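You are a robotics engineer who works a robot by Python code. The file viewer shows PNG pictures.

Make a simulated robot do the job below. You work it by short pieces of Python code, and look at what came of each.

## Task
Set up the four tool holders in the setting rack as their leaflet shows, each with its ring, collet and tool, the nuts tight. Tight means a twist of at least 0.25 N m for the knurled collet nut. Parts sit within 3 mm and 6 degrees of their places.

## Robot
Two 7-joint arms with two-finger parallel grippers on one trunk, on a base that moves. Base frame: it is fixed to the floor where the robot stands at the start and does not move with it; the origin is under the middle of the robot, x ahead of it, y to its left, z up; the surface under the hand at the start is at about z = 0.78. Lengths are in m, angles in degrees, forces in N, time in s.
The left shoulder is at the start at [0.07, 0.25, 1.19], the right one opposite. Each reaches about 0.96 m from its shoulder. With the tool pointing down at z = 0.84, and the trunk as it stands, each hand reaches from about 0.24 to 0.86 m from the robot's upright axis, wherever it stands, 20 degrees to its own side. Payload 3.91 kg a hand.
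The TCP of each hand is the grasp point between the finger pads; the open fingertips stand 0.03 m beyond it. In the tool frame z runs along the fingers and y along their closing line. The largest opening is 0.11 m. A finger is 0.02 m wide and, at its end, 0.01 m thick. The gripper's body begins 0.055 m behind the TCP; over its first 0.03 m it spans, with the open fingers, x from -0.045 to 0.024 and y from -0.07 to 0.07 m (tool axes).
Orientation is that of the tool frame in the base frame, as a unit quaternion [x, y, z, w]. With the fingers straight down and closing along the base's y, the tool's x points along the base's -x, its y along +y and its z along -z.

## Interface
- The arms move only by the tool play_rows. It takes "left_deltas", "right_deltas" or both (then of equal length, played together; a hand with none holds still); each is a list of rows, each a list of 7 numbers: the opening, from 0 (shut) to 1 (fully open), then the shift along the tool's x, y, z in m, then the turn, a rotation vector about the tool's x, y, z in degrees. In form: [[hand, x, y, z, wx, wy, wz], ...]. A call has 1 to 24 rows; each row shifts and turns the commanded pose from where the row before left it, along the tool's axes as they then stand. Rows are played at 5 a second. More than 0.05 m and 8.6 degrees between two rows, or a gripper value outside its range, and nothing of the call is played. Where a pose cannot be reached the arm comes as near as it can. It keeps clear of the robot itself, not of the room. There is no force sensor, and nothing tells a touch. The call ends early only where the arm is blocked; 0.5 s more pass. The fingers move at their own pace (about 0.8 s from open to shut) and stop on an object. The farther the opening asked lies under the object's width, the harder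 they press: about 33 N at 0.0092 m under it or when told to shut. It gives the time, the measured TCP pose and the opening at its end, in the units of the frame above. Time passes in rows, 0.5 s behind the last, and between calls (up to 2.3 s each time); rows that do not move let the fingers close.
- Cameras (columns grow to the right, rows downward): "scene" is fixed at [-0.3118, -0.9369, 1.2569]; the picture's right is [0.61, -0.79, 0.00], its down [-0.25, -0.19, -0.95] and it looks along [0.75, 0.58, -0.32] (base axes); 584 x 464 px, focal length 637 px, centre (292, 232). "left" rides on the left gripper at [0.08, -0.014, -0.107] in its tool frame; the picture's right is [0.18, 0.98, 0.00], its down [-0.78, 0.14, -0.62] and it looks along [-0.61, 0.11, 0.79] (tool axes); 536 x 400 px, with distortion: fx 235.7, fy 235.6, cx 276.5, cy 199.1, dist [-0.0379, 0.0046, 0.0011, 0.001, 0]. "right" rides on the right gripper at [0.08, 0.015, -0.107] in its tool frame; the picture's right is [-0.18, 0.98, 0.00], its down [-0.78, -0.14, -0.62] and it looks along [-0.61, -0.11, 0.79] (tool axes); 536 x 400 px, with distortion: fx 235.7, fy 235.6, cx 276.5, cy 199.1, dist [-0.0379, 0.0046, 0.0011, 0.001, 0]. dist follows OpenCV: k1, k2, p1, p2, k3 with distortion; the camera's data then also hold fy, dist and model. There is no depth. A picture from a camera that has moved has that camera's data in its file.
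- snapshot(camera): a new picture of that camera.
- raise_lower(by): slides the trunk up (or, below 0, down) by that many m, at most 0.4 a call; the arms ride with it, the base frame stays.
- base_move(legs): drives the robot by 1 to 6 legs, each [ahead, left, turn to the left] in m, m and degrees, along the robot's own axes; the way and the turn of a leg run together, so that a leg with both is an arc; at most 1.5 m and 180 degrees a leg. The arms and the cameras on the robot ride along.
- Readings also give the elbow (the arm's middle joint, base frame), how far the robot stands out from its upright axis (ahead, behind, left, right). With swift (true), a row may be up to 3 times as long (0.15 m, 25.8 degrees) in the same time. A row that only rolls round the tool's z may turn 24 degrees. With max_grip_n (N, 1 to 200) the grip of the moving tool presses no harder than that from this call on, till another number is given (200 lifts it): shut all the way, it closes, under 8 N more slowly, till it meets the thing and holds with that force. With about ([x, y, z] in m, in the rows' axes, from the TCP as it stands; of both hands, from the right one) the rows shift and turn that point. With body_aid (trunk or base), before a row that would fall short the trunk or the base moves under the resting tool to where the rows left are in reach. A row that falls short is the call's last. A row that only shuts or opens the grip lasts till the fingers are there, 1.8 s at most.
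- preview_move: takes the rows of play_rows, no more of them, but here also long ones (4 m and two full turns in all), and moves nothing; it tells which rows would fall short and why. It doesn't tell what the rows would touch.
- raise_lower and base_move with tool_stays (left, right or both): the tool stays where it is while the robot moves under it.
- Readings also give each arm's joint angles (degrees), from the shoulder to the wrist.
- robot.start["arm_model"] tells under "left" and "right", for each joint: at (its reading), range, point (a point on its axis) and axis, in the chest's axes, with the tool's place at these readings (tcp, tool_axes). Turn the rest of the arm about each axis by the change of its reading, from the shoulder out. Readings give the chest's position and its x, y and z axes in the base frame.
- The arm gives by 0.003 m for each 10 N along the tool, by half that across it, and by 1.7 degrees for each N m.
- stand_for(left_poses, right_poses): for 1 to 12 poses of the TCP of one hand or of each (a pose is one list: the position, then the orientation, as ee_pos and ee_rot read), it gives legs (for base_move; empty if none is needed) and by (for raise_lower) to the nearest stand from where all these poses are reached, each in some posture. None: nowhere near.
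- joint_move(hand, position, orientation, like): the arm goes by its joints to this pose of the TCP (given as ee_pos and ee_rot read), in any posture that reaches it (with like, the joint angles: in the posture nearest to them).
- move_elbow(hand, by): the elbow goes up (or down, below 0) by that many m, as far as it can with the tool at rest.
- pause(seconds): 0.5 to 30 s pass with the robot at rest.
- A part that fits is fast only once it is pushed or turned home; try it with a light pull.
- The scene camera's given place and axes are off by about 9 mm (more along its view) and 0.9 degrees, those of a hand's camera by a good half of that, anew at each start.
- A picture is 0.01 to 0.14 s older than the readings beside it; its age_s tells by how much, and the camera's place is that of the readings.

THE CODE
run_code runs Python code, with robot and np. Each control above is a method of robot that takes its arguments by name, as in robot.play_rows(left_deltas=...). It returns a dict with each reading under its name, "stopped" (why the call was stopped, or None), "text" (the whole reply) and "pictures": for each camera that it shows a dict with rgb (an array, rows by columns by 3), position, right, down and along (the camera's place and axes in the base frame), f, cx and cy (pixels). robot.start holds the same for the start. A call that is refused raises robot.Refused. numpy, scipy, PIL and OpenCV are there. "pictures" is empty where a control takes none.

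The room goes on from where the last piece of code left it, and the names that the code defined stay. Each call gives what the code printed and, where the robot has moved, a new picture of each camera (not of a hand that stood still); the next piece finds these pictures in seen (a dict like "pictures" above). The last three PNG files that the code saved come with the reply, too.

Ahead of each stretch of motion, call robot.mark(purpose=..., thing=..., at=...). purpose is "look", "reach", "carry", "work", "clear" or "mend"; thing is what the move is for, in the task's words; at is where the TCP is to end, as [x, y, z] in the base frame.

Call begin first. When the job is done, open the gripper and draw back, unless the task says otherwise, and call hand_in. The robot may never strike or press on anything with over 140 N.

Request:
begin()

```text
The code runs in /workdir/runs/start0.
time: 0.0
left_ee_pos: [0.4076, 0.3568, 1.1543]
left_ee_rot: [0.0, 1.0, 0.0, -0.001]
left_gripper_width: 0.1099
left_joint angles: [82.6, 72.0, -52.9, 126.5, 106.9, -115.2, 57.6]
left_elbow: [0.2076, 0.6233, 1.1829]
right_ee_pos: [0.6108, -0.0403, 1.1705]
right_ee_rot: [0.0, 1.0, 0.0, -0.001]
right_gripper_width: 0.1095
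right_joint angles: [90.9, 16.0, -64.8, 83.8, 87.9, -115.3, 67.5]
right_elbow: [0.459, -0.3414, 1.205]
trunk travel left (down, up): [-0.625, 0.315]
robot x, y, heading: [0.0001, -0.0017, -0.3]
stands out: [0.663, 0.29, 0.708, 0.423]
chest position: [0.0047, 0.0024, 1.1896]
chest axes: [[1.0, 0.0, -0.0037], [0.0, 1.0, -0.0013], [0.0037, 0.0013, 1.0]]
at 0 s; pictures: scene, right, left
```

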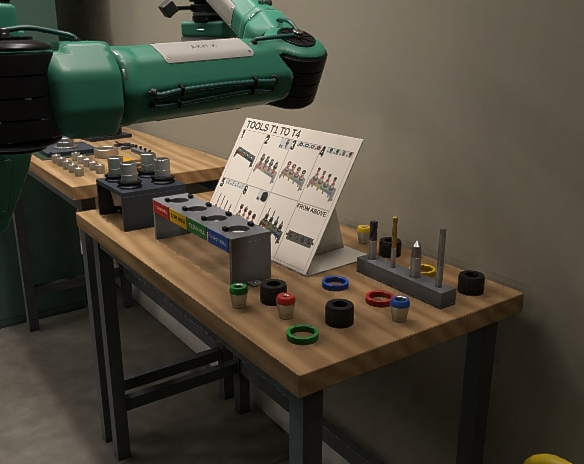

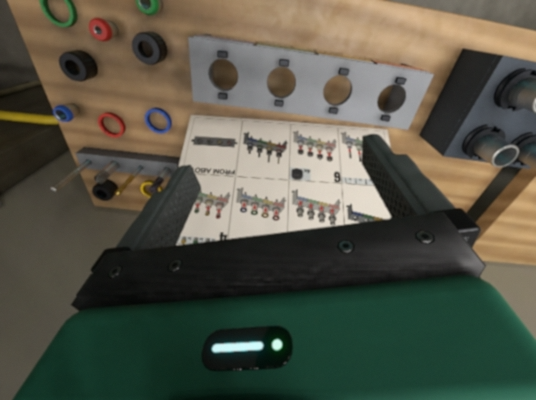

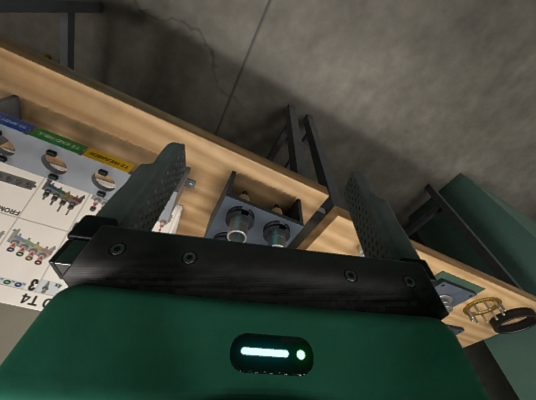

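```python
from PIL import Image
import cv2, json
print(robot.start.keys())
print(robot.start['text'])
print(robot.start['arm_model'])
P=robot.start['pictures']
for k,v in P.items():
    print(k,{a:b for a,b in v.items() if a!='rgb'})
def save(img,name,box=None,s=3):
    im=Image.fromarray(img)
    if box: im=im.crop(box)
    im=im.resize((int(im.width*s),int(im.height*s)),Image.LANCZOS)
    im.save(name)
save(P['scene']['rgb'],'a.png',(190,100,380,290),6)
save(P['scene']['rgb'],'b.png',(210,190,520,370),4)
save(P['right']['rgb'],'c.png',(0,0,536,260),3)
```

```text
dict_keys(['stopped', 'text', 'time', 'left_ee_pos', 'left_ee_rot', 'left_gripper_width', 'left_joint angles', 'left_elbow', 'right_ee_pos', 'right_ee_rot', 'right_gripper_width', 'right_joint angles', 'right_elbow', 'trunk travel left (down, up)', 'robot x, y, heading', 'stands out', 'chest position', 'chest axes', 'pictures', 'arm_model'])
time: 0.0
left_ee_pos: [0.4076, 0.3568, 1.1543]
left_ee_rot: [0.0, 1.0, 0.0, -0.001]
left_gripper_width: 0.1099
left_joint angles: [82.6, 72.0, -52.9, 126.5, 106.9, -115.2, 57.6]
left_elbow: [0.2076, 0.6233, 1.1829]
right_ee_pos: [0.6108, -0.0403, 1.1705]
right_ee_rot: [0.0, 1.0, 0.0, -0.001]
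right_gripper_width: 0.1095
right_joint angles: [90.9, 16.0, -64.8, 83.8, 87.9, -115.3, 67.5]
right_elbow: [0.459, -0.3414, 1.205]
trunk travel left (down, up): [-0.625, 0.315]
robot x, y, heading: [0.0001, -0.0017, -0.3]
stands out: [0.663, 0.29, 0.708, 0.423]
chest position: [0.0047, 0.0024, 1.1896]
chest axes: [[1.0, 0.0, -0.0037], [0.0, 1.0, -0.0013], [0.0037, 0.0013, 1.0]]
{'left': {'at': [82.63, 71.98, -52.91, 126.5, 106.94, -115.17, 57.57], 'range': [[-66.0, 170.0], [-23.0, 147.0], [-147.0, 147.0], [2.0, 144.0], [-164.0, 164.0], [-115.0, 115.0], [-172.0, 172.0]], 'point': [[0.0656, 0.1728, 0.0008], [0.0656, 0.2484, 0.0009], [0.1024, 0.3626, -0.0036], [0.2049, 0.6239, -0.0039], [0.2768, 0.5457, 0.052], [0.3983, 0.3533, 0.1594], [0.3987, 0.3534, 0.1044]], 'axis': [[0.0, -1.0, -0.0013], [0.1246, -0.0013, 0.9922], [-0.3069, -0.951, 0.0373], [0.4696, -0.1854, -0.8632], [-0.4828, 0.7646, -0.4269], [-0.8439, -0.5364, -0.0063], [-0.0063, -0.0018, 1.0]], 'slides': [False, False, False, False, False, False, False], 'tcp': [0.3995, 0.3537, -0.0306], 'tool_axes': [[-1.0, -0.0003, -0.0063], [-0.0003, 1.0, 0.0018], [0.0063, 0.0018, -1.0]]}, 'right': {'at': [90.92, 15.95, -64.83, 83.77, 87.86, -115.29, 67.51], 'range': [[-66.0, 170.0], [-23.0, 147.0], [-147.0, 147.0], [2.0, 144.0], [-164.0, 164.0], [-115.0, 115.0], [-172.0, 172.0]], 'point': [[0.0656, -0.176, 0.0003], [0.0656, -0.2516, 0.0002], [0.1809, -0.2846, 0.0025], [0.4549, -0.3441, 0.0164], [0.5141, -0.2527, 0.0668], [0.6004, -0.0427, 0.1752], [0.6008, -0.0426, 0.1202]], 'axis': [[0.0, -1.0, -0.0013], [0.0198, 0.0013, -0.9998], [0.9613, -0.2749, 0.0187], [-0.1348, -0.4102, 0.902], [0.3431, 0.8347, 0.4308], [0.9239, -0.3826, 0.0055], [0.0066, 0.0016, -1.0]], 'slides': [False, False, False, False, False, False, False], 'tcp':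 [0.6017, -0.0424, -0.0148], 'tool_axes': [[-1.0, 0.0, -0.0066], [0.0, 1.0, 0.0016], [0.0066, 0.0016, -1.0]]}}
scene {'position': array([-0.3118, -0.9369,  1.2569]), 'right': array([ 0.608, -0.794,  0.   ]), 'down': array([-0.2526, -0.1934, -0.948 ]), 'along': array([ 0.7527,  0.5764, -0.3182]), 'f': 637.4, 'cx': 292.0, 'cy': 232.0, 'age_s': 0.027}
right {'position': array([ 0.5289, -0.0238,  1.278 ]), 'right': array([ 0.1777,  0.9841, -0.0025]), 'down': array([ 0.7764, -0.1387,  0.6148]), 'along': array([ 0.6046, -0.1112, -0.7887]), 'f': 235.7, 'cx': 276.5, 'cy': 199.1, 'fy': 235.6, 'dist': array([-0.0379,  0.0046,  0.0011,  0.001 ,  0.    ]), 'model': 'radial', 'age_s': 0.042}
left {'position': array([0.3279, 0.3412, 1.2625]), 'right': array([-1.771e-01,  9.842e-01, -2.000e-04]), 'down': array([0.7768, 0.1399, 0.6139]), 'along': array([ 0.6042,  0.1086, -0.7894]), 'f': 235.7, 'cx': 276.5, 'cy': 199.1, 'fy': 235.6, 'dist': array([-0.0379,  0.0046,  0.0011,  0.001 ,  0.    ]), 'model': 'radial', 'age_s': 0.019}
at 0 s; pictures: a.png, b.png, c.png
```

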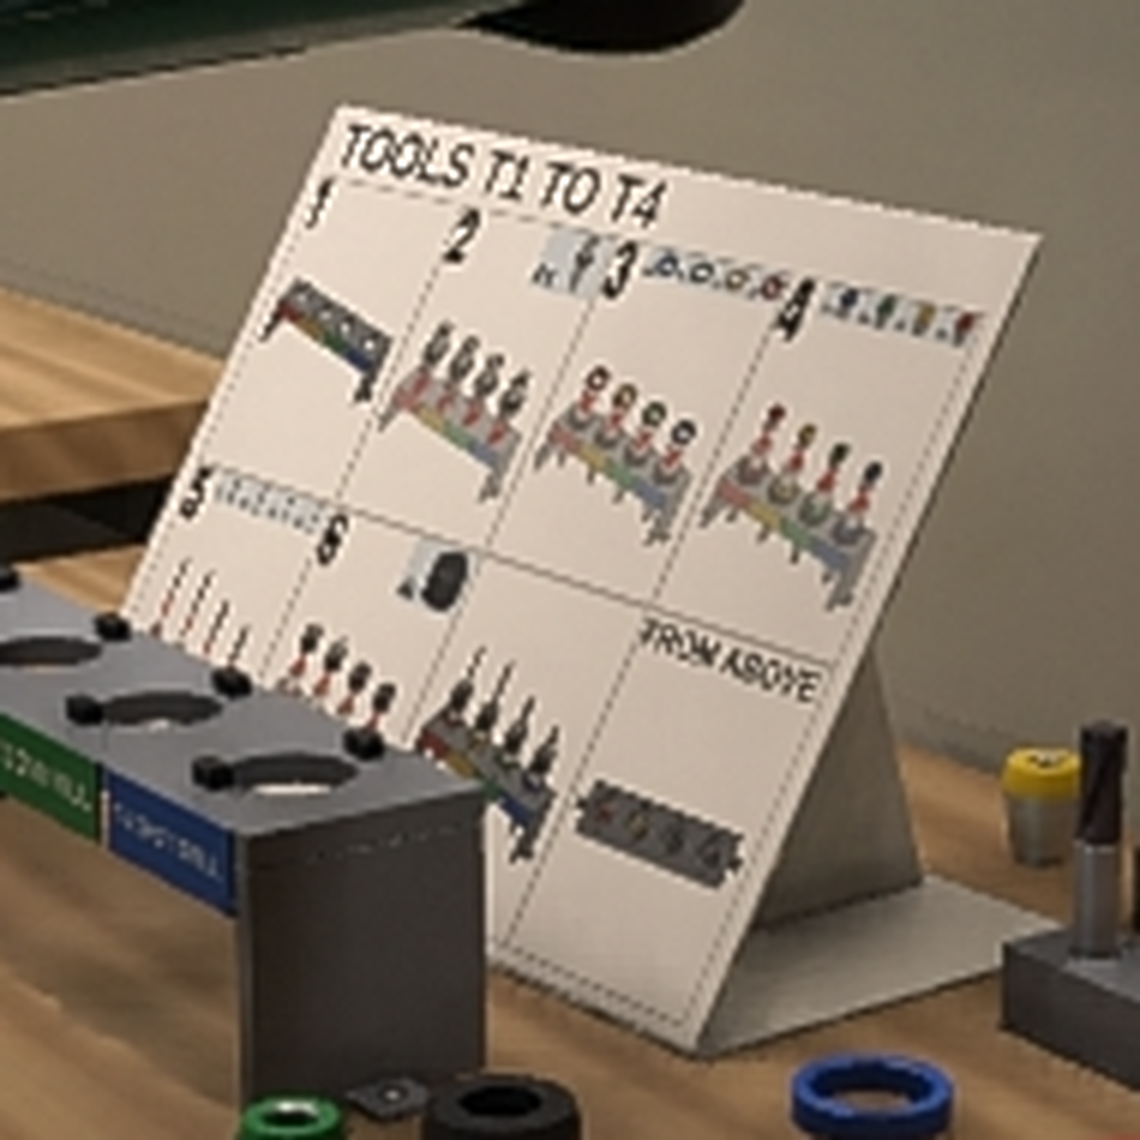

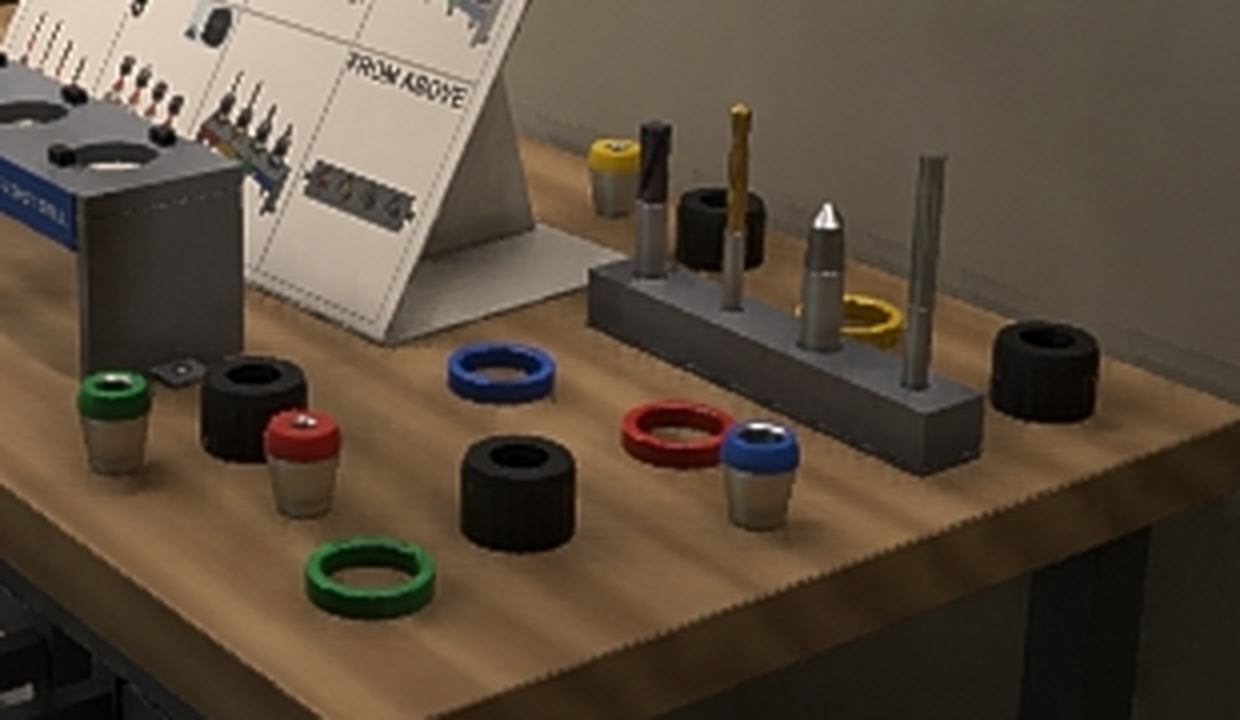

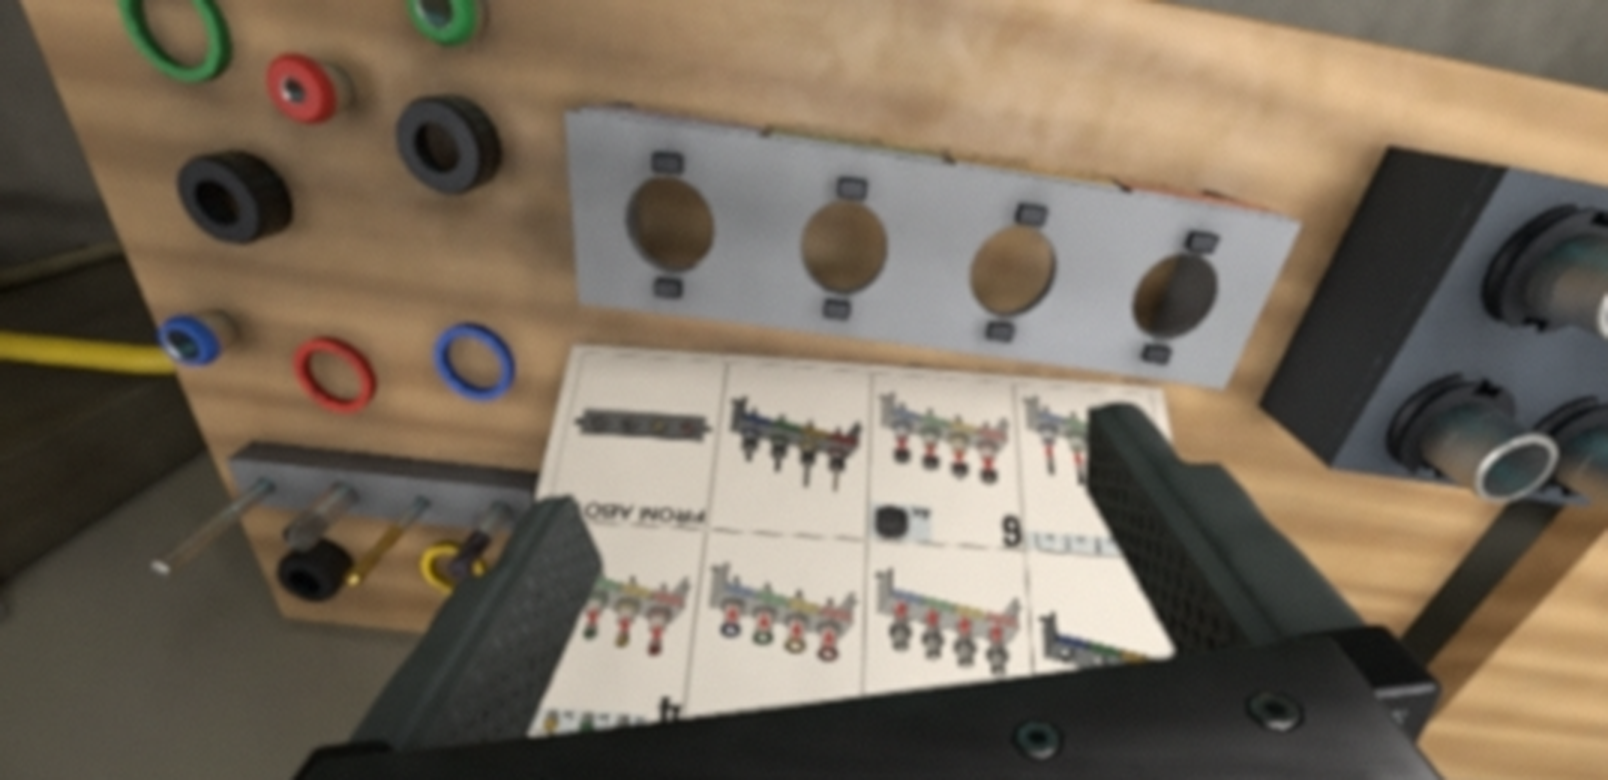

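```python
save(P['scene']['rgb'],'a.png',(80,130,290,300),6)
save(np.ascontiguousarray(P['left']['rgb'][::-1,::-1]),'b.png',(200,80,536,320),4)
save(np.ascontiguousarray(P['right']['rgb'][::-1,::-1]),'c.png',(0,140,380,380),4)
```

```text
at 0 s; pictures: a.png, b.png, c.png
```

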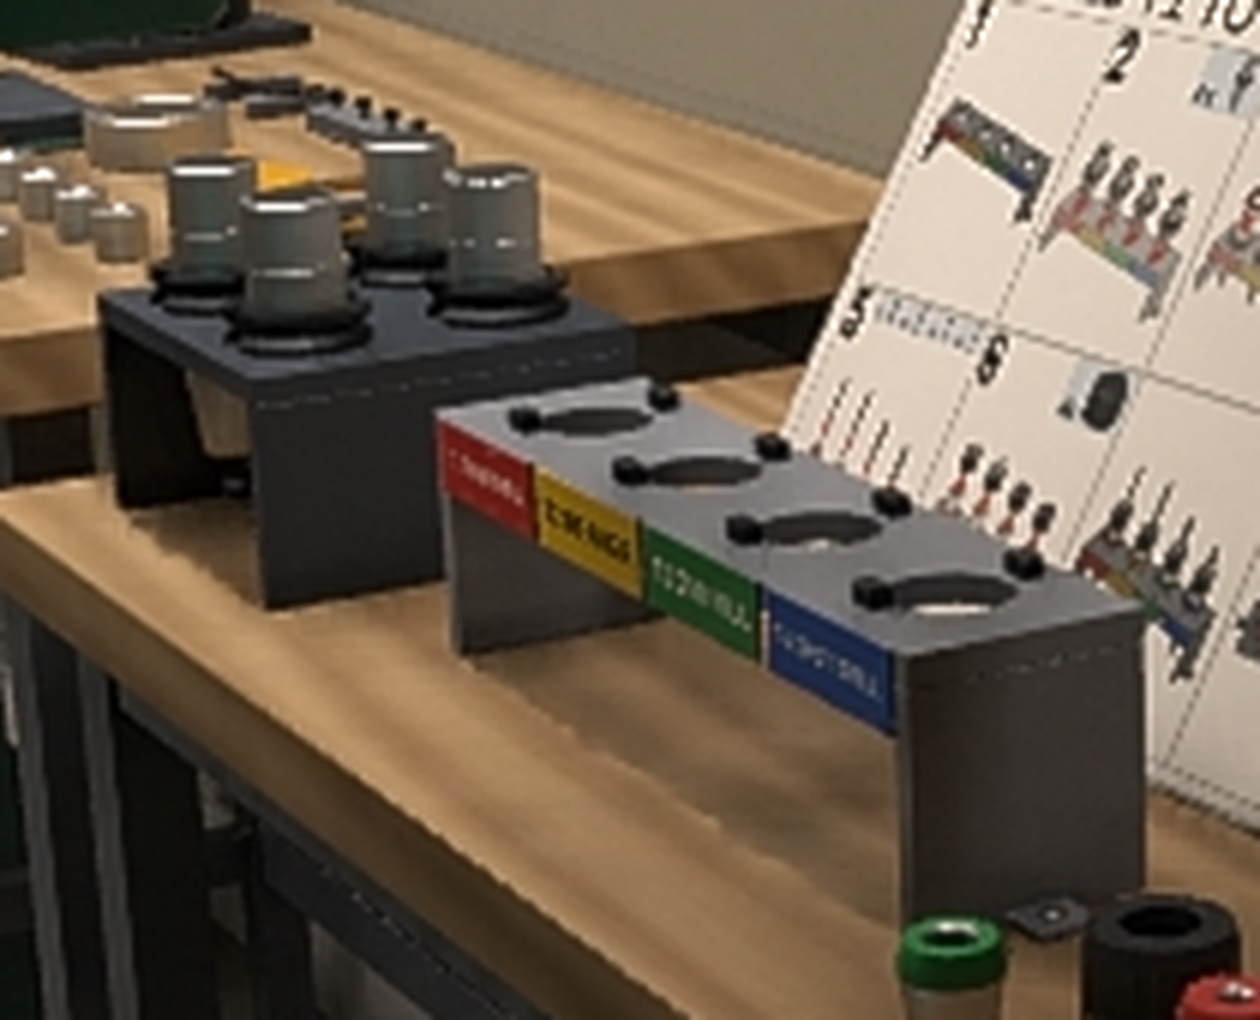

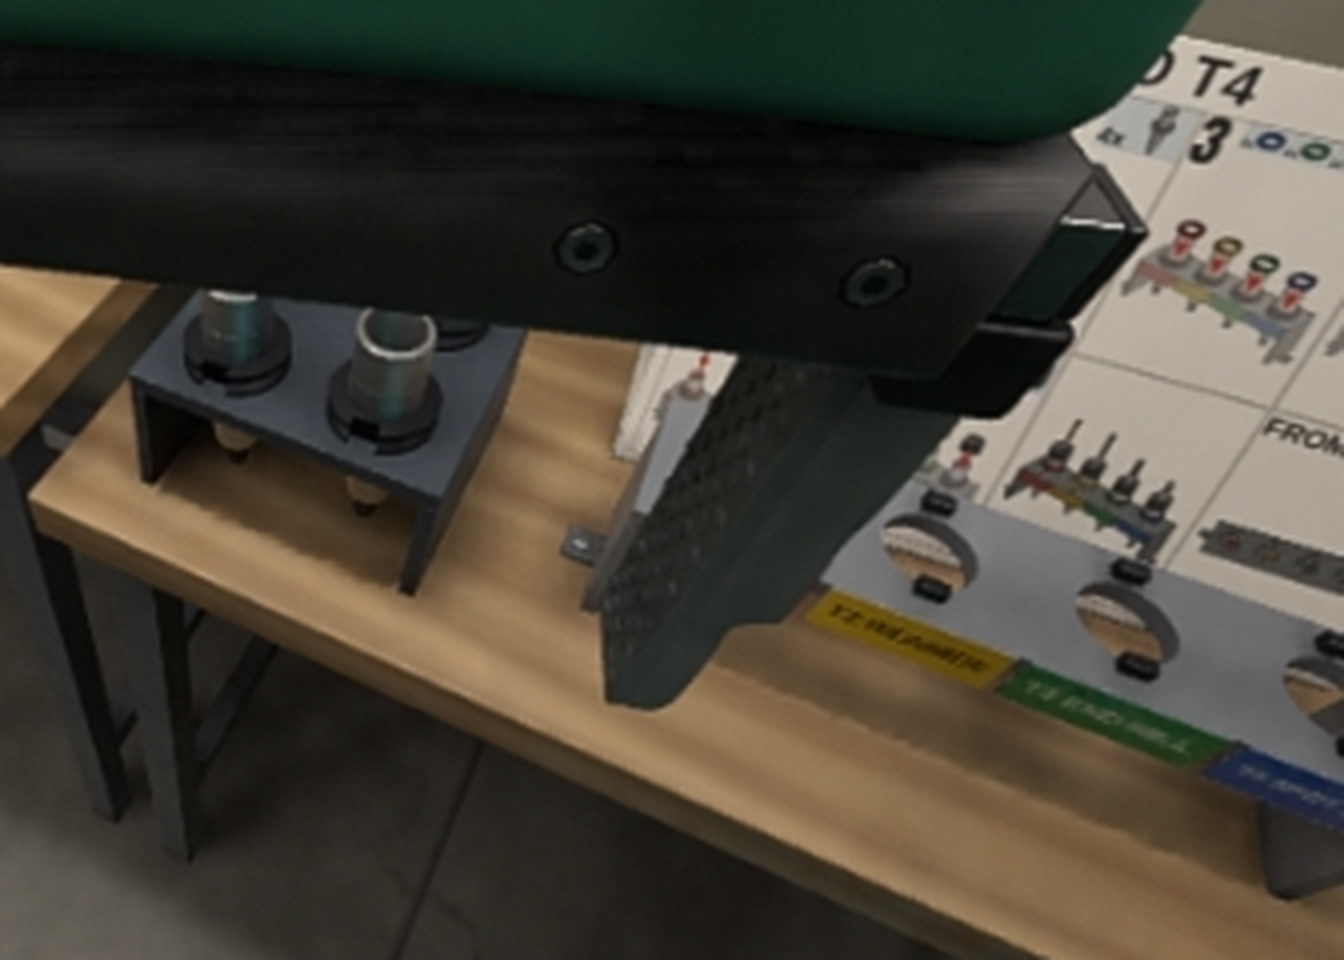

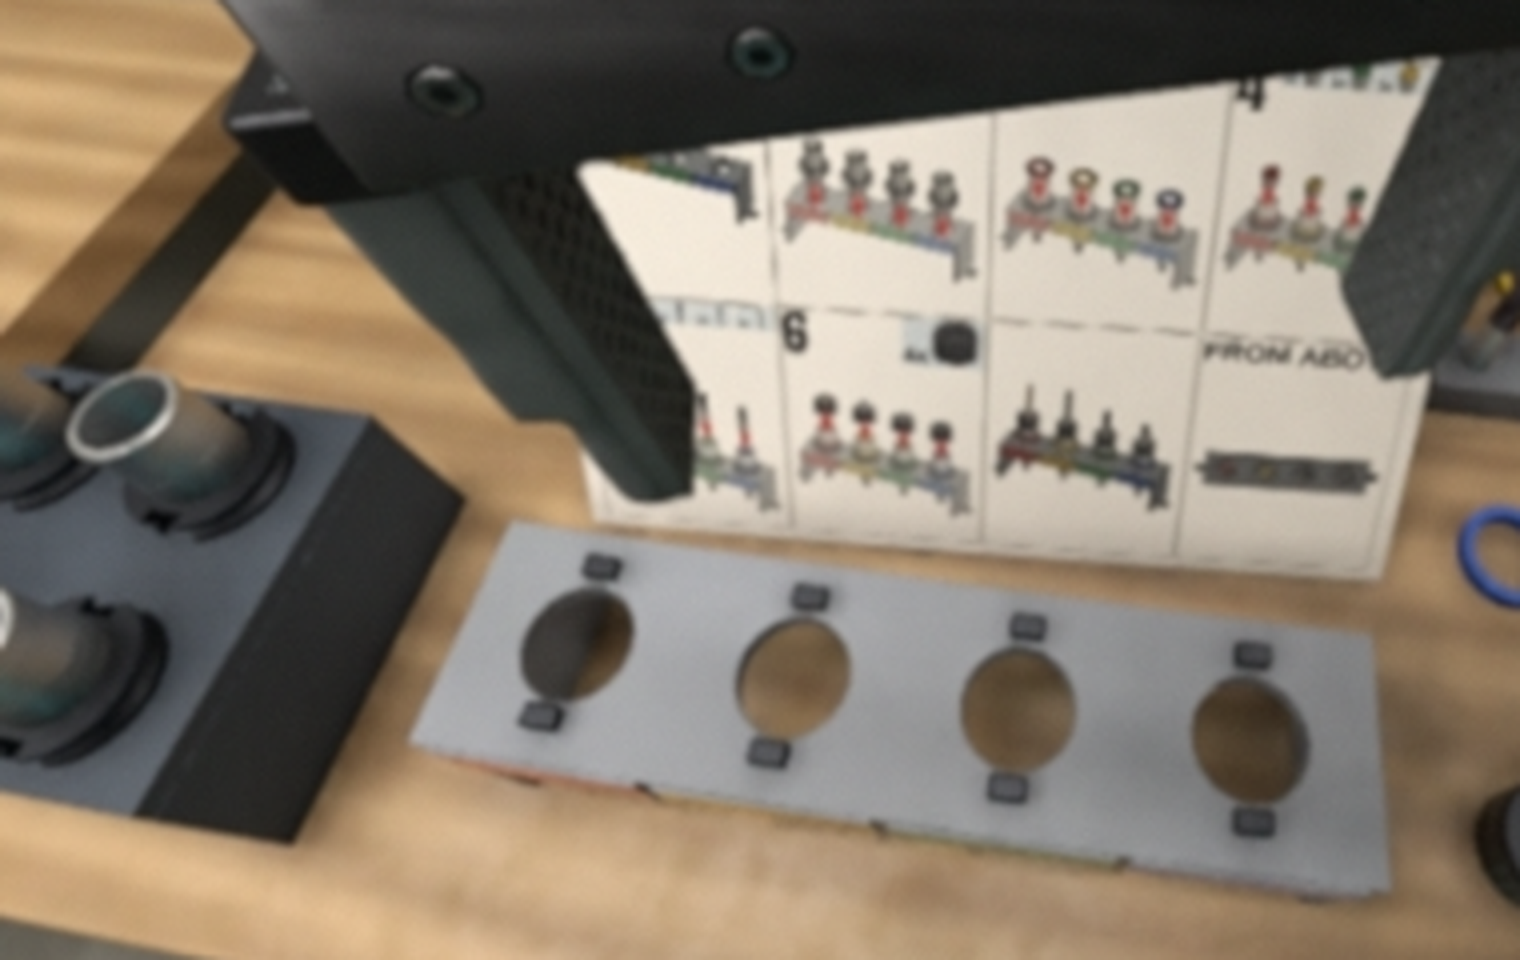

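```python
from scipy.spatial.transform import Rotation as Rot
from scipy.optimize import least_squares
np.set_printoptions(precision=4,suppress=True,linewidth=150)
def camR(c): return np.array([c['right'],c['down'],c['along']]).T
def Kof(c): return np.array([[c['f'],0,c['cx']],[0,c.get('fy',c['f']),c['cy']],[0,0,1.]])
def ray(c,uv):
    d=c.get('dist',None)
    p=cv2.undistortPoints(np.array([[uv]],float),Kof(c),None if d is None else np.array(d))[0,0]
    v=camR(c)@np.array([p[0],p[1],1.]); return np.array(c['position']),v/np.linalg.norm(v)
def proj(c,X):
    X=np.atleast_2d(np.array(X,float))
    q=(X-np.array(c['position']))@camR(c)
    x=q[:,0]/q[:,2]; y=q[:,1]/q[:,2]
    d=c.get('dist',None)
    if d is not None:
        k1,k2,p1,p2,k3=d; r2=x*x+y*y; f=1+k1*r2+k2*r2*r2+k3*r2**3
        x,y=x*f+2*p1*x*y+p2*(r2+2*x*x), y*f+p1*(r2+2*y*y)+2*p2*x*y
    return np.stack([c['f']*x+c['cx'],c.get('fy',c['f'])*y+c['cy']],1)
def onz(c,uv,z):
    o,v=ray(c,uv); return o+v*(z-o[2])/v[2]
def tri(obs):
    A=np.zeros((3,3));b=np.zeros(3)
    for c,uv in obs:
        o,v=ray(c,uv);M=np.eye(3)-np.outer(v,v);A+=M;b+=M@o
    X=np.linalg.solve(A,b)
    return X,[np.round(proj(c,X)[0]-uv,1) for c,uv in obs]
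S0,R0,L0=P['scene'],P['right'],P['left']
def sb(x,y): return (210+x/4-.5,190+y/4-.5)
def sa(x,y): return (80+x/6-.5,130+y/6-.5)
def rc(x,y): return (x/3-.5,y/3-.5)
pts={'gring':(sb(370,567),rc(172,28)),'rcol':(sb(303,420),rc(295,89)),'gcol':(sb(115,381),rc(436,8)),'nutA':(sb(253,373),rc(440,147)),
'nutB':(sb(519,453),rc(219,200)),'bcol':(sb(760,432),rc(181,342)),'rring':(sb(680,424),rc(333,376)),'bring':(sb(501,364),rc(474,363)),
'nutC':(sb(1046,335),rc(305,576)),'reamer':(sb(933,157),rc(160,567)),'drill':(sb(740,103),rc(352,581)),
'h4':(sa(950,592),rc(669,224)),'h3':(sa(820,528),rc(844,247)),'h2':(sa(700,470),rc(1013,271)),'h1':(sa(593,421),rc(1176,296)),
'c1':(sa(897,652),rc(567,112)),'c2':(sa(1143,603),rc(581,302)),'c3':(sa(436,411),rc(1301,222)),'c4':(sa(648,377),rc(1226,388)),
'hold_fr':(sa(493,172),rc(1516,466))}
for k,(a,b) in pts.items():
    print(k,*tri([(S0,a),(R0,b)]))
```

```text
gring [ 0.4366 -0.3884  0.7775] [array([ 2. , -0.8]), array([ 0.7, -2.1])]
rcol [ 0.4813 -0.318   0.8068] [array([ 1.4, -0.5]), array([ 0.5, -1.5])]
gcol [ 0.4649 -0.2236  0.8054] [array([ 1.1, -0.2]), array([ 0.4, -1.3])]
nutA [ 0.5238 -0.2556  0.7981] [array([ 1.3, -0.5]), array([ 0.6, -1.4])]
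nutB [ 0.5214 -0.4027  0.8008] [array([ 1.4, -0.8]), array([ 0.6, -1.4])]
bcol [ 0.591  -0.4802  0.8081] [array([ 1.9, -1.4]), array([ 1. , -1.8])]
rring [ 0.6401 -0.4148  0.7764] [array([ 1.9, -1.4]), array([ 0.9, -1.8])]
bring [ 0.6522 -0.308   0.7743] [array([ 1.8, -1.1]), array([ 0.8, -1.7])]
nutC [ 0.788  -0.5258  0.8001] [array([ 1.3, -1.4]), array([ 0.7, -1.2])]
reamer [ 0.7017 -0.5008  0.9088] [array([ 2.2, -2.6]), array([ 1.8, -2.7])]
drill [ 0.7392 -0.3847  0.9026] [array([ 2.1, -2.3]), array([ 1.5, -2.7])]
h4 [ 0.581  -0.1208  0.8613] [array([ 1.3, -0.4]), array([ 0.8, -1.6])]
h3 [ 0.6105 -0.0316  0.859 ] [array([ 0.8, -0.1]), array([ 0.6, -1. ])]
h2 [0.6399 0.0589 0.8569] [array([ 0.5, -0. ]), array([ 0.5, -0.6])]
h1 [0.6712 0.1517 0.8528] [array([0., 0.]), array([ 0.1, -0.1])]
c1 [ 0.5218 -0.1534  0.8636] [array([ 2. , -0.5]), array([ 1.1, -2.7])]
c2 [ 0.6093 -0.1811  0.8629] [array([ 1.7, -0.7]), array([ 0.9, -2. ])]
c3 [0.6434 0.2146 0.8527] [array([-0.8, -0.1]), array([-1.1,  1. ])]
c4 [0.7351 0.1892 0.8509] [array([-0.3,  0.1]), array([-0.3,  0.3])]
hold_fr [0.7863 0.3386 0.9087] [array([-1.2, -0.1]), array([-1.8,  1.1])]
at 0 s; pictures: none, as the robot has not moved
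```

```python
def lb(x,y): return (535-(200+x/4-.5), 399-(80+y/4-.5))
def sl(x,y): return (190+x/6-.5,100+y/6-.5)
print('holdFR top',tri([(S0,sa(293,203)),(L0,lb(396,333))]))
print('stand FR foot',tri([(S0,sa(263,607)),(L0,lb(410,595))]))
print('stand FL top',tri([(S0,sa(100,297)),(L0,lb(130,375))]))
print('h2',tri([(S0,sa(700,470)),(L0,lb(930,548)),(R0,rc(1013,271))]))
print('h3',tri([(S0,sa(820,528)),(L0,lb(1130,618)),(R0,rc(844,247))]))
for n,uv in dict(tFL=(76,212),tFR=(298,377),tBR=(523,293),ycol=sb(612,215),nutD=sb(721,260),yring=sb(850,328),leafBR=sl(695,1055),blk1=sb(925,475),blk2=sb(588,325),blk3=sb(981,455)).items():
    print(n,onz(S0,uv,0.772))
for n,uv in dict(hFL=sa(212,165),hFR=sa(293,203),hBL=sa(403,143),hBR=sa(493,172)).items():
    print(n,onz(S0,uv,0.91))
print('leaf top',[onz(S0,sl(1040,237),z) for z in (0.98,1.0,1.02)])
print('L table corner',onz(L0,lb(30,497),0.775))
```

```text
holdFR top (array([0.6825, 0.3271, 0.9232]), [array([ 3. , -3.5]), array([ 2.5, -5.2])])
stand FR foot (array([0.6271, 0.2942, 0.7666]), [array([ 3.8, -2.9]), array([ 2.4, -4.2])])
stand FL top (array([0.6905, 0.4751, 0.8583]), [array([ 3.4, -2.8]), array([ 2.4, -4.4])])
h2 (array([0.6369, 0.0508, 0.8695]), [array([ 1.9, -4.6]), array([ 4.8, -4. ]), array([-3. ,  0.2])])
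h3 (array([ 0.6098, -0.0364,  0.8699]), [array([ 2. , -4.6]), array([ 5.2, -4.5]), array([-2.4,  0.6])])
tFL [0.6205 0.4946 0.772 ]
tFR [ 0.3249 -0.4601  0.772 ]
tBR [ 0.8134 -0.6166  0.772 ]
ycol [ 0.8688 -0.2345  0.772 ]
nutD [ 0.8424 -0.3194  0.772 ]
yring [ 0.7958 -0.4192  0.772 ]
leafBR [ 0.6364 -0.2442  0.772 ]
blk1 [ 0.6593 -0.5235  0.772 ]
blk2 [ 0.7189 -0.3121  0.772 ]
blk3 [ 0.6939 -0.5344  0.772 ]
hFL [0.7179 0.4393 0.91  ]
hFR [0.6897 0.3493 0.91  ]
hBL [0.8007 0.4102 0.91  ]
hBR [0.783  0.3302 0.91  ]
leaf top [array([ 1.0076, -0.142 ,  0.98  ]), array([ 0.9123, -0.1994,  1.    ]), array([ 0.817 , -0.2568,  1.02  ])]
L table corner [0.6649 0.5373 0.775 ]
at 0 s; pictures: none, as the robot has not moved
```

```python
def adj(c,p):
    # p: translation (camera axes, m), rotation (camera axes, rad)
    R=camR(c); U,_,Vt=np.linalg.svd(R); R=U@Vt
    R2=R@Rot.from_rotvec(p[3:6]).as_matrix()
    d=dict(c); d['position']=np.array(c['position'])+R@p[:3]; d['right'],d['down'],d['along']=R2.T
    return d
def rcc(x,y): return (535-(x/4-.5), 399-(140+y/4-.5))
obs=[]; zg={}
for k,(a,b) in pts.items():
    obs+= [(k,'S',a),(k,'R',b)]
obs+=[('hFR','S',sa(293,203)),('hFR','L',lb(396,333)),('sFR','S',sa(263,607)),('sFR','L',lb(410,595)),('sFR','R',rcc(293,842)),
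('sFL','S',sa(100,297)),('sFL','L',lb(130,375)),('h2','L',lb(930,548)),('h3','L',lb(1130,618)),
('sFRt','S',sa(250,385)),('sFRt','L',lb(432,497)),('sFRt','R',rcc(135,815)),('sBRt','S',sa(637,327)),('sBRt','R',rcc(372,416)),
('leafBR','S',sl(695,1055)),('leafBR','R',rc(574,346)),('blk1t','S',sb(923,411)),('blk1t','R',rc(232,459)),
('tFL','S',(76,212)),('tFL','L',lb(30,497)),('tBR','S',(523,293)),('tBR','R',rc(284,617))]
zg=dict(h1='rack',h2='rack',h3='rack',h4='rack',c1='rack',c2='rack',c3='rack',c4='rack',gring='ring',rring='ring',bring='ring',rcol='col',gcol='col',bcol='col',nutA='nut',nutB='nut',nutC='nut',hold_fr='hold',hFR='hold',sFR='tab',leafBR='tab',tFL='tab',tBR='tab',sFL='st',sFRt='st',sBRt='st')
names=sorted({o[0] for o in obs}); groups=sorted(set(zg.values()))
C0=dict(S=S0,R=R0,L=L0)
X0=np.array([tri([(C0[c],uv) for n,c,uv in obs if n==k])[0] for k in names])
def res(x):
    cs={k:adj(C0[k],x[6*i:6*i+6]) for i,k in enumerate('SRL')}
    X=x[18:18+3*len(names)].reshape(-1,3); g=dict(zip(groups,x[18+3*len(names):]))
    r=[(proj(cs[c],X[names.index(n)])[0]-uv)/0.6 for n,c,uv in obs]
    r.append([(X[names.index(n)][2]-g[zg[n]])/0.0005 for n in zg])
    r.append(x[:3]/0.007);r.append(x[3:6]/0.011)
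    for i in (6,12): r.append(x[i:i+3]/0.0035);r.append(x[i+3:i+6]/0.006)
    r.append([(g['tab']-0.78)/0.005])
    return np.concatenate(r)
x0=np.concatenate([np.zeros(18),X0.ravel(),[np.mean([X0[names.index(n)][2] for n in zg if zg[n]==g]) for g in groups]])
sol=least_squares(res,x0,loss='soft_l1')
x=sol.x
print(x[:18].reshape(3,6)); print(dict(zip(groups,x[18+3*len(names):].round(4))))
X=dict(zip(names,x[18:18+3*len(names)].reshape(-1,3)))
print(np.abs(res(x)[:2*len(obs)]).mean()*.6)
Sa=adj(S0,x[:6]);Ra=adj(R0,x[6:12]);La=adj(L0,x[12:18])
d=X['h1']-X['h4']; yaw=np.arctan2(d[1],d[0])-np.pi/2; print('yaw',np.degrees(yaw),np.linalg.norm(d)/3)
def uvz(p): return np.array([p[0]*np.cos(yaw)+p[1]*np.sin(yaw),-p[0]*np.sin(yaw)+p[1]*np.cos(yaw),p[2]])
for n in names: print(n,X[n],uvz(X[n]))
zt=x[18+3*len(names)+groups.index('tab')]
for n,uv in dict(tFR=(298,377),ycol=sb(612,212),nutD=sb(721,260),yring=sb(850,330),leafbase=sb(625,255),leafstrut=sb(535,228)).items():
    print(n,uvz(onz(Sa,uv,zt)))
print([uvz(onz(Sa,sl(1040,237),z)) for z in (1.0,1.02,1.04)])
```

```text
[[ 0.0021  0.0009  0.0035  0.0147  0.0009  0.0001]
 [-0.0014  0.0012  0.0015  0.0005 -0.0065 -0.0001]
 [ 0.0024 -0.0018 -0.0014  0.0013  0.0023  0.0033]]
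{'col': np.float64(0.8211), 'hold': np.float64(0.9382), 'nut': np.float64(0.8144), 'rack': np.float64(0.8794), 'ring': np.float64(0.7911), 'st': np.float64(0.876), 'tab': np.float64(0.7816)}
0.2100074763323149
yaw -17.670501679764932 0.09033001199360646
bcol [ 0.5915 -0.478   0.8212] [ 0.7087 -0.2759  0.8212]
blk1t [ 0.6773 -0.5131  0.811 ] [ 0.8011 -0.2833  0.811 ]
bring [ 0.6513 -0.3073  0.7911] [ 0.7138 -0.0951  0.7911]
c1 [ 0.5251 -0.1543  0.8794] [0.5471 0.0123 0.8794]
c2 [ 0.6093 -0.1816  0.8794] [0.6357 0.0119 0.8794]
c3 [0.6366 0.1958 0.8793] [0.5471 0.3798 0.8793]
c4 [0.7222 0.1699 0.8793] [0.6366 0.3811 0.8793]
drill [ 0.7371 -0.3837  0.9161] [ 0.8188 -0.1419  0.9161]
gcol [ 0.4685 -0.2227  0.8211] [ 0.514  -0.0699  0.8211]
gring [ 0.4401 -0.386   0.791 ] [ 0.5365 -0.2342  0.791 ]
h1 [0.6636 0.1359 0.8793] [0.5911 0.3309 0.8793]
h2 [0.636  0.0497 0.8794] [0.5909 0.2404 0.8794]
h3 [ 0.6091 -0.0364  0.8794] [0.5914 0.1502 0.8794]
h4 [ 0.5814 -0.1223  0.8793] [0.5911 0.0599 0.8793]
hFR [0.6786 0.3265 0.9382] [0.5475 0.5171 0.9382]
hold_fr [0.7653 0.3051 0.9383] [0.6365 0.523  0.9383]
leafBR [ 0.6556 -0.2351  0.7818] [ 0.696  -0.025   0.7818]
nutA [ 0.526  -0.2545  0.8143] [ 0.5784 -0.0829  0.8143]
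nutB [ 0.5234 -0.4005  0.8144] [ 0.6203 -0.2228  0.8144]
nutC [ 0.786  -0.5242  0.8144] [ 0.908  -0.2609  0.8144]
rcol [ 0.4843 -0.3161  0.8211] [ 0.5574 -0.1541  0.8211]
reamer [ 0.7003 -0.4992  0.9207] [ 0.8188 -0.2631  0.9207]
rring [ 0.6398 -0.413   0.7911] [ 0.7349 -0.1994  0.7911]
sBRt [0.7893 0.245  0.876 ] [0.6777 0.473  0.876 ]
sFL [0.6845 0.4706 0.8761] [0.5094 0.6561 0.8761]
sFR [0.6273 0.2948 0.7817] [0.5082 0.4713 0.7817]
sFRt [0.628  0.2963 0.8759] [0.5084 0.473  0.8759]
tBR [ 0.8397 -0.6082  0.7814] [ 0.9847 -0.3247  0.7814]
tFL [0.657  0.5378 0.7816] [0.4627 0.7118 0.7816]
tFR [ 0.4575 -0.333   0.7816]
ycol [0.9279 0.0696 0.7816]
nutD [ 0.9227 -0.0273  0.7816]
yring [ 0.9034 -0.1428  0.7816]
leafbase [0.8848 0.009  0.7816]
leafstrut [0.8731 0.073  0.7816]
[array([1.0123, 0.1769, 1.    ]), array([0.9322, 0.0856, 1.02  ]), array([ 0.852 , -0.0056,  1.04  ])]
at 0 s; pictures: none, as the robot has not moved
```

```python
def enh(img,g=0.6): return (255*(img/255.)**g).astype(np.uint8)
save(enh(R0['rgb']),'a.png',(0,0,200,330),4)
save(enh(S0['rgb']),'b.png',None,2.5)
save(enh(L0['rgb']),'c.png',None,2.5)
for uv in [(0,160),(55,135),(0,130),(0,115),(55,119)]: print(uv,uvz(onz(Ra,uv,0)))
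# leaflet top edge from the left camera and the scene camera
o,v=ray(Sa,sl(1040,237)); 
for t in np.arange(1.25,1.45,0.02):
    p=o+v*t; print(uvz(p), proj(La,p+np.array([-np.sin(yaw),np.cos(yaw),0])*0.22))
print(lb(1200,40),lb(1340,70))
```

```text
(0, 160) [ 1.4161 -1.554   0.    ]
(55, 135) [ 1.1964 -1.103   0.    ]
(0, 130) [ 1.2006 -1.4316  0.    ]
(0, 115) [ 1.1057 -1.3781  0.    ]
(55, 119) [ 1.0957 -1.0603  0.    ]
[ 0.8047 -0.0595  1.0518] [[ -0.2982 303.4314]]
[ 0.8178 -0.0446  1.0486] [[ 11.5181 306.9   ]]
[ 0.8308 -0.0298  1.0453] [[ 22.6689 310.1676]]
[ 0.8438 -0.015   1.0421] [[ 33.2116 313.249 ]]
[ 0.8568 -0.0001  1.0388] [[ 43.1964 316.1577]]
[0.8699 0.0147 1.0356] [[ 52.6669 318.9061]]
[0.8829 0.0295 1.0323] [[ 61.662  321.5057]]
[0.8959 0.0443 1.0291] [[ 70.2161 323.9671]]
[0.9089 0.0592 1.0258] [[ 78.3603 326.3   ]]
[0.9219 0.074  1.0226] [[ 86.1228 328.5132]]
(35.5, 309.5) (0.5, 302.0)
at 0 s; pictures: a.png, b.png, c.png
```

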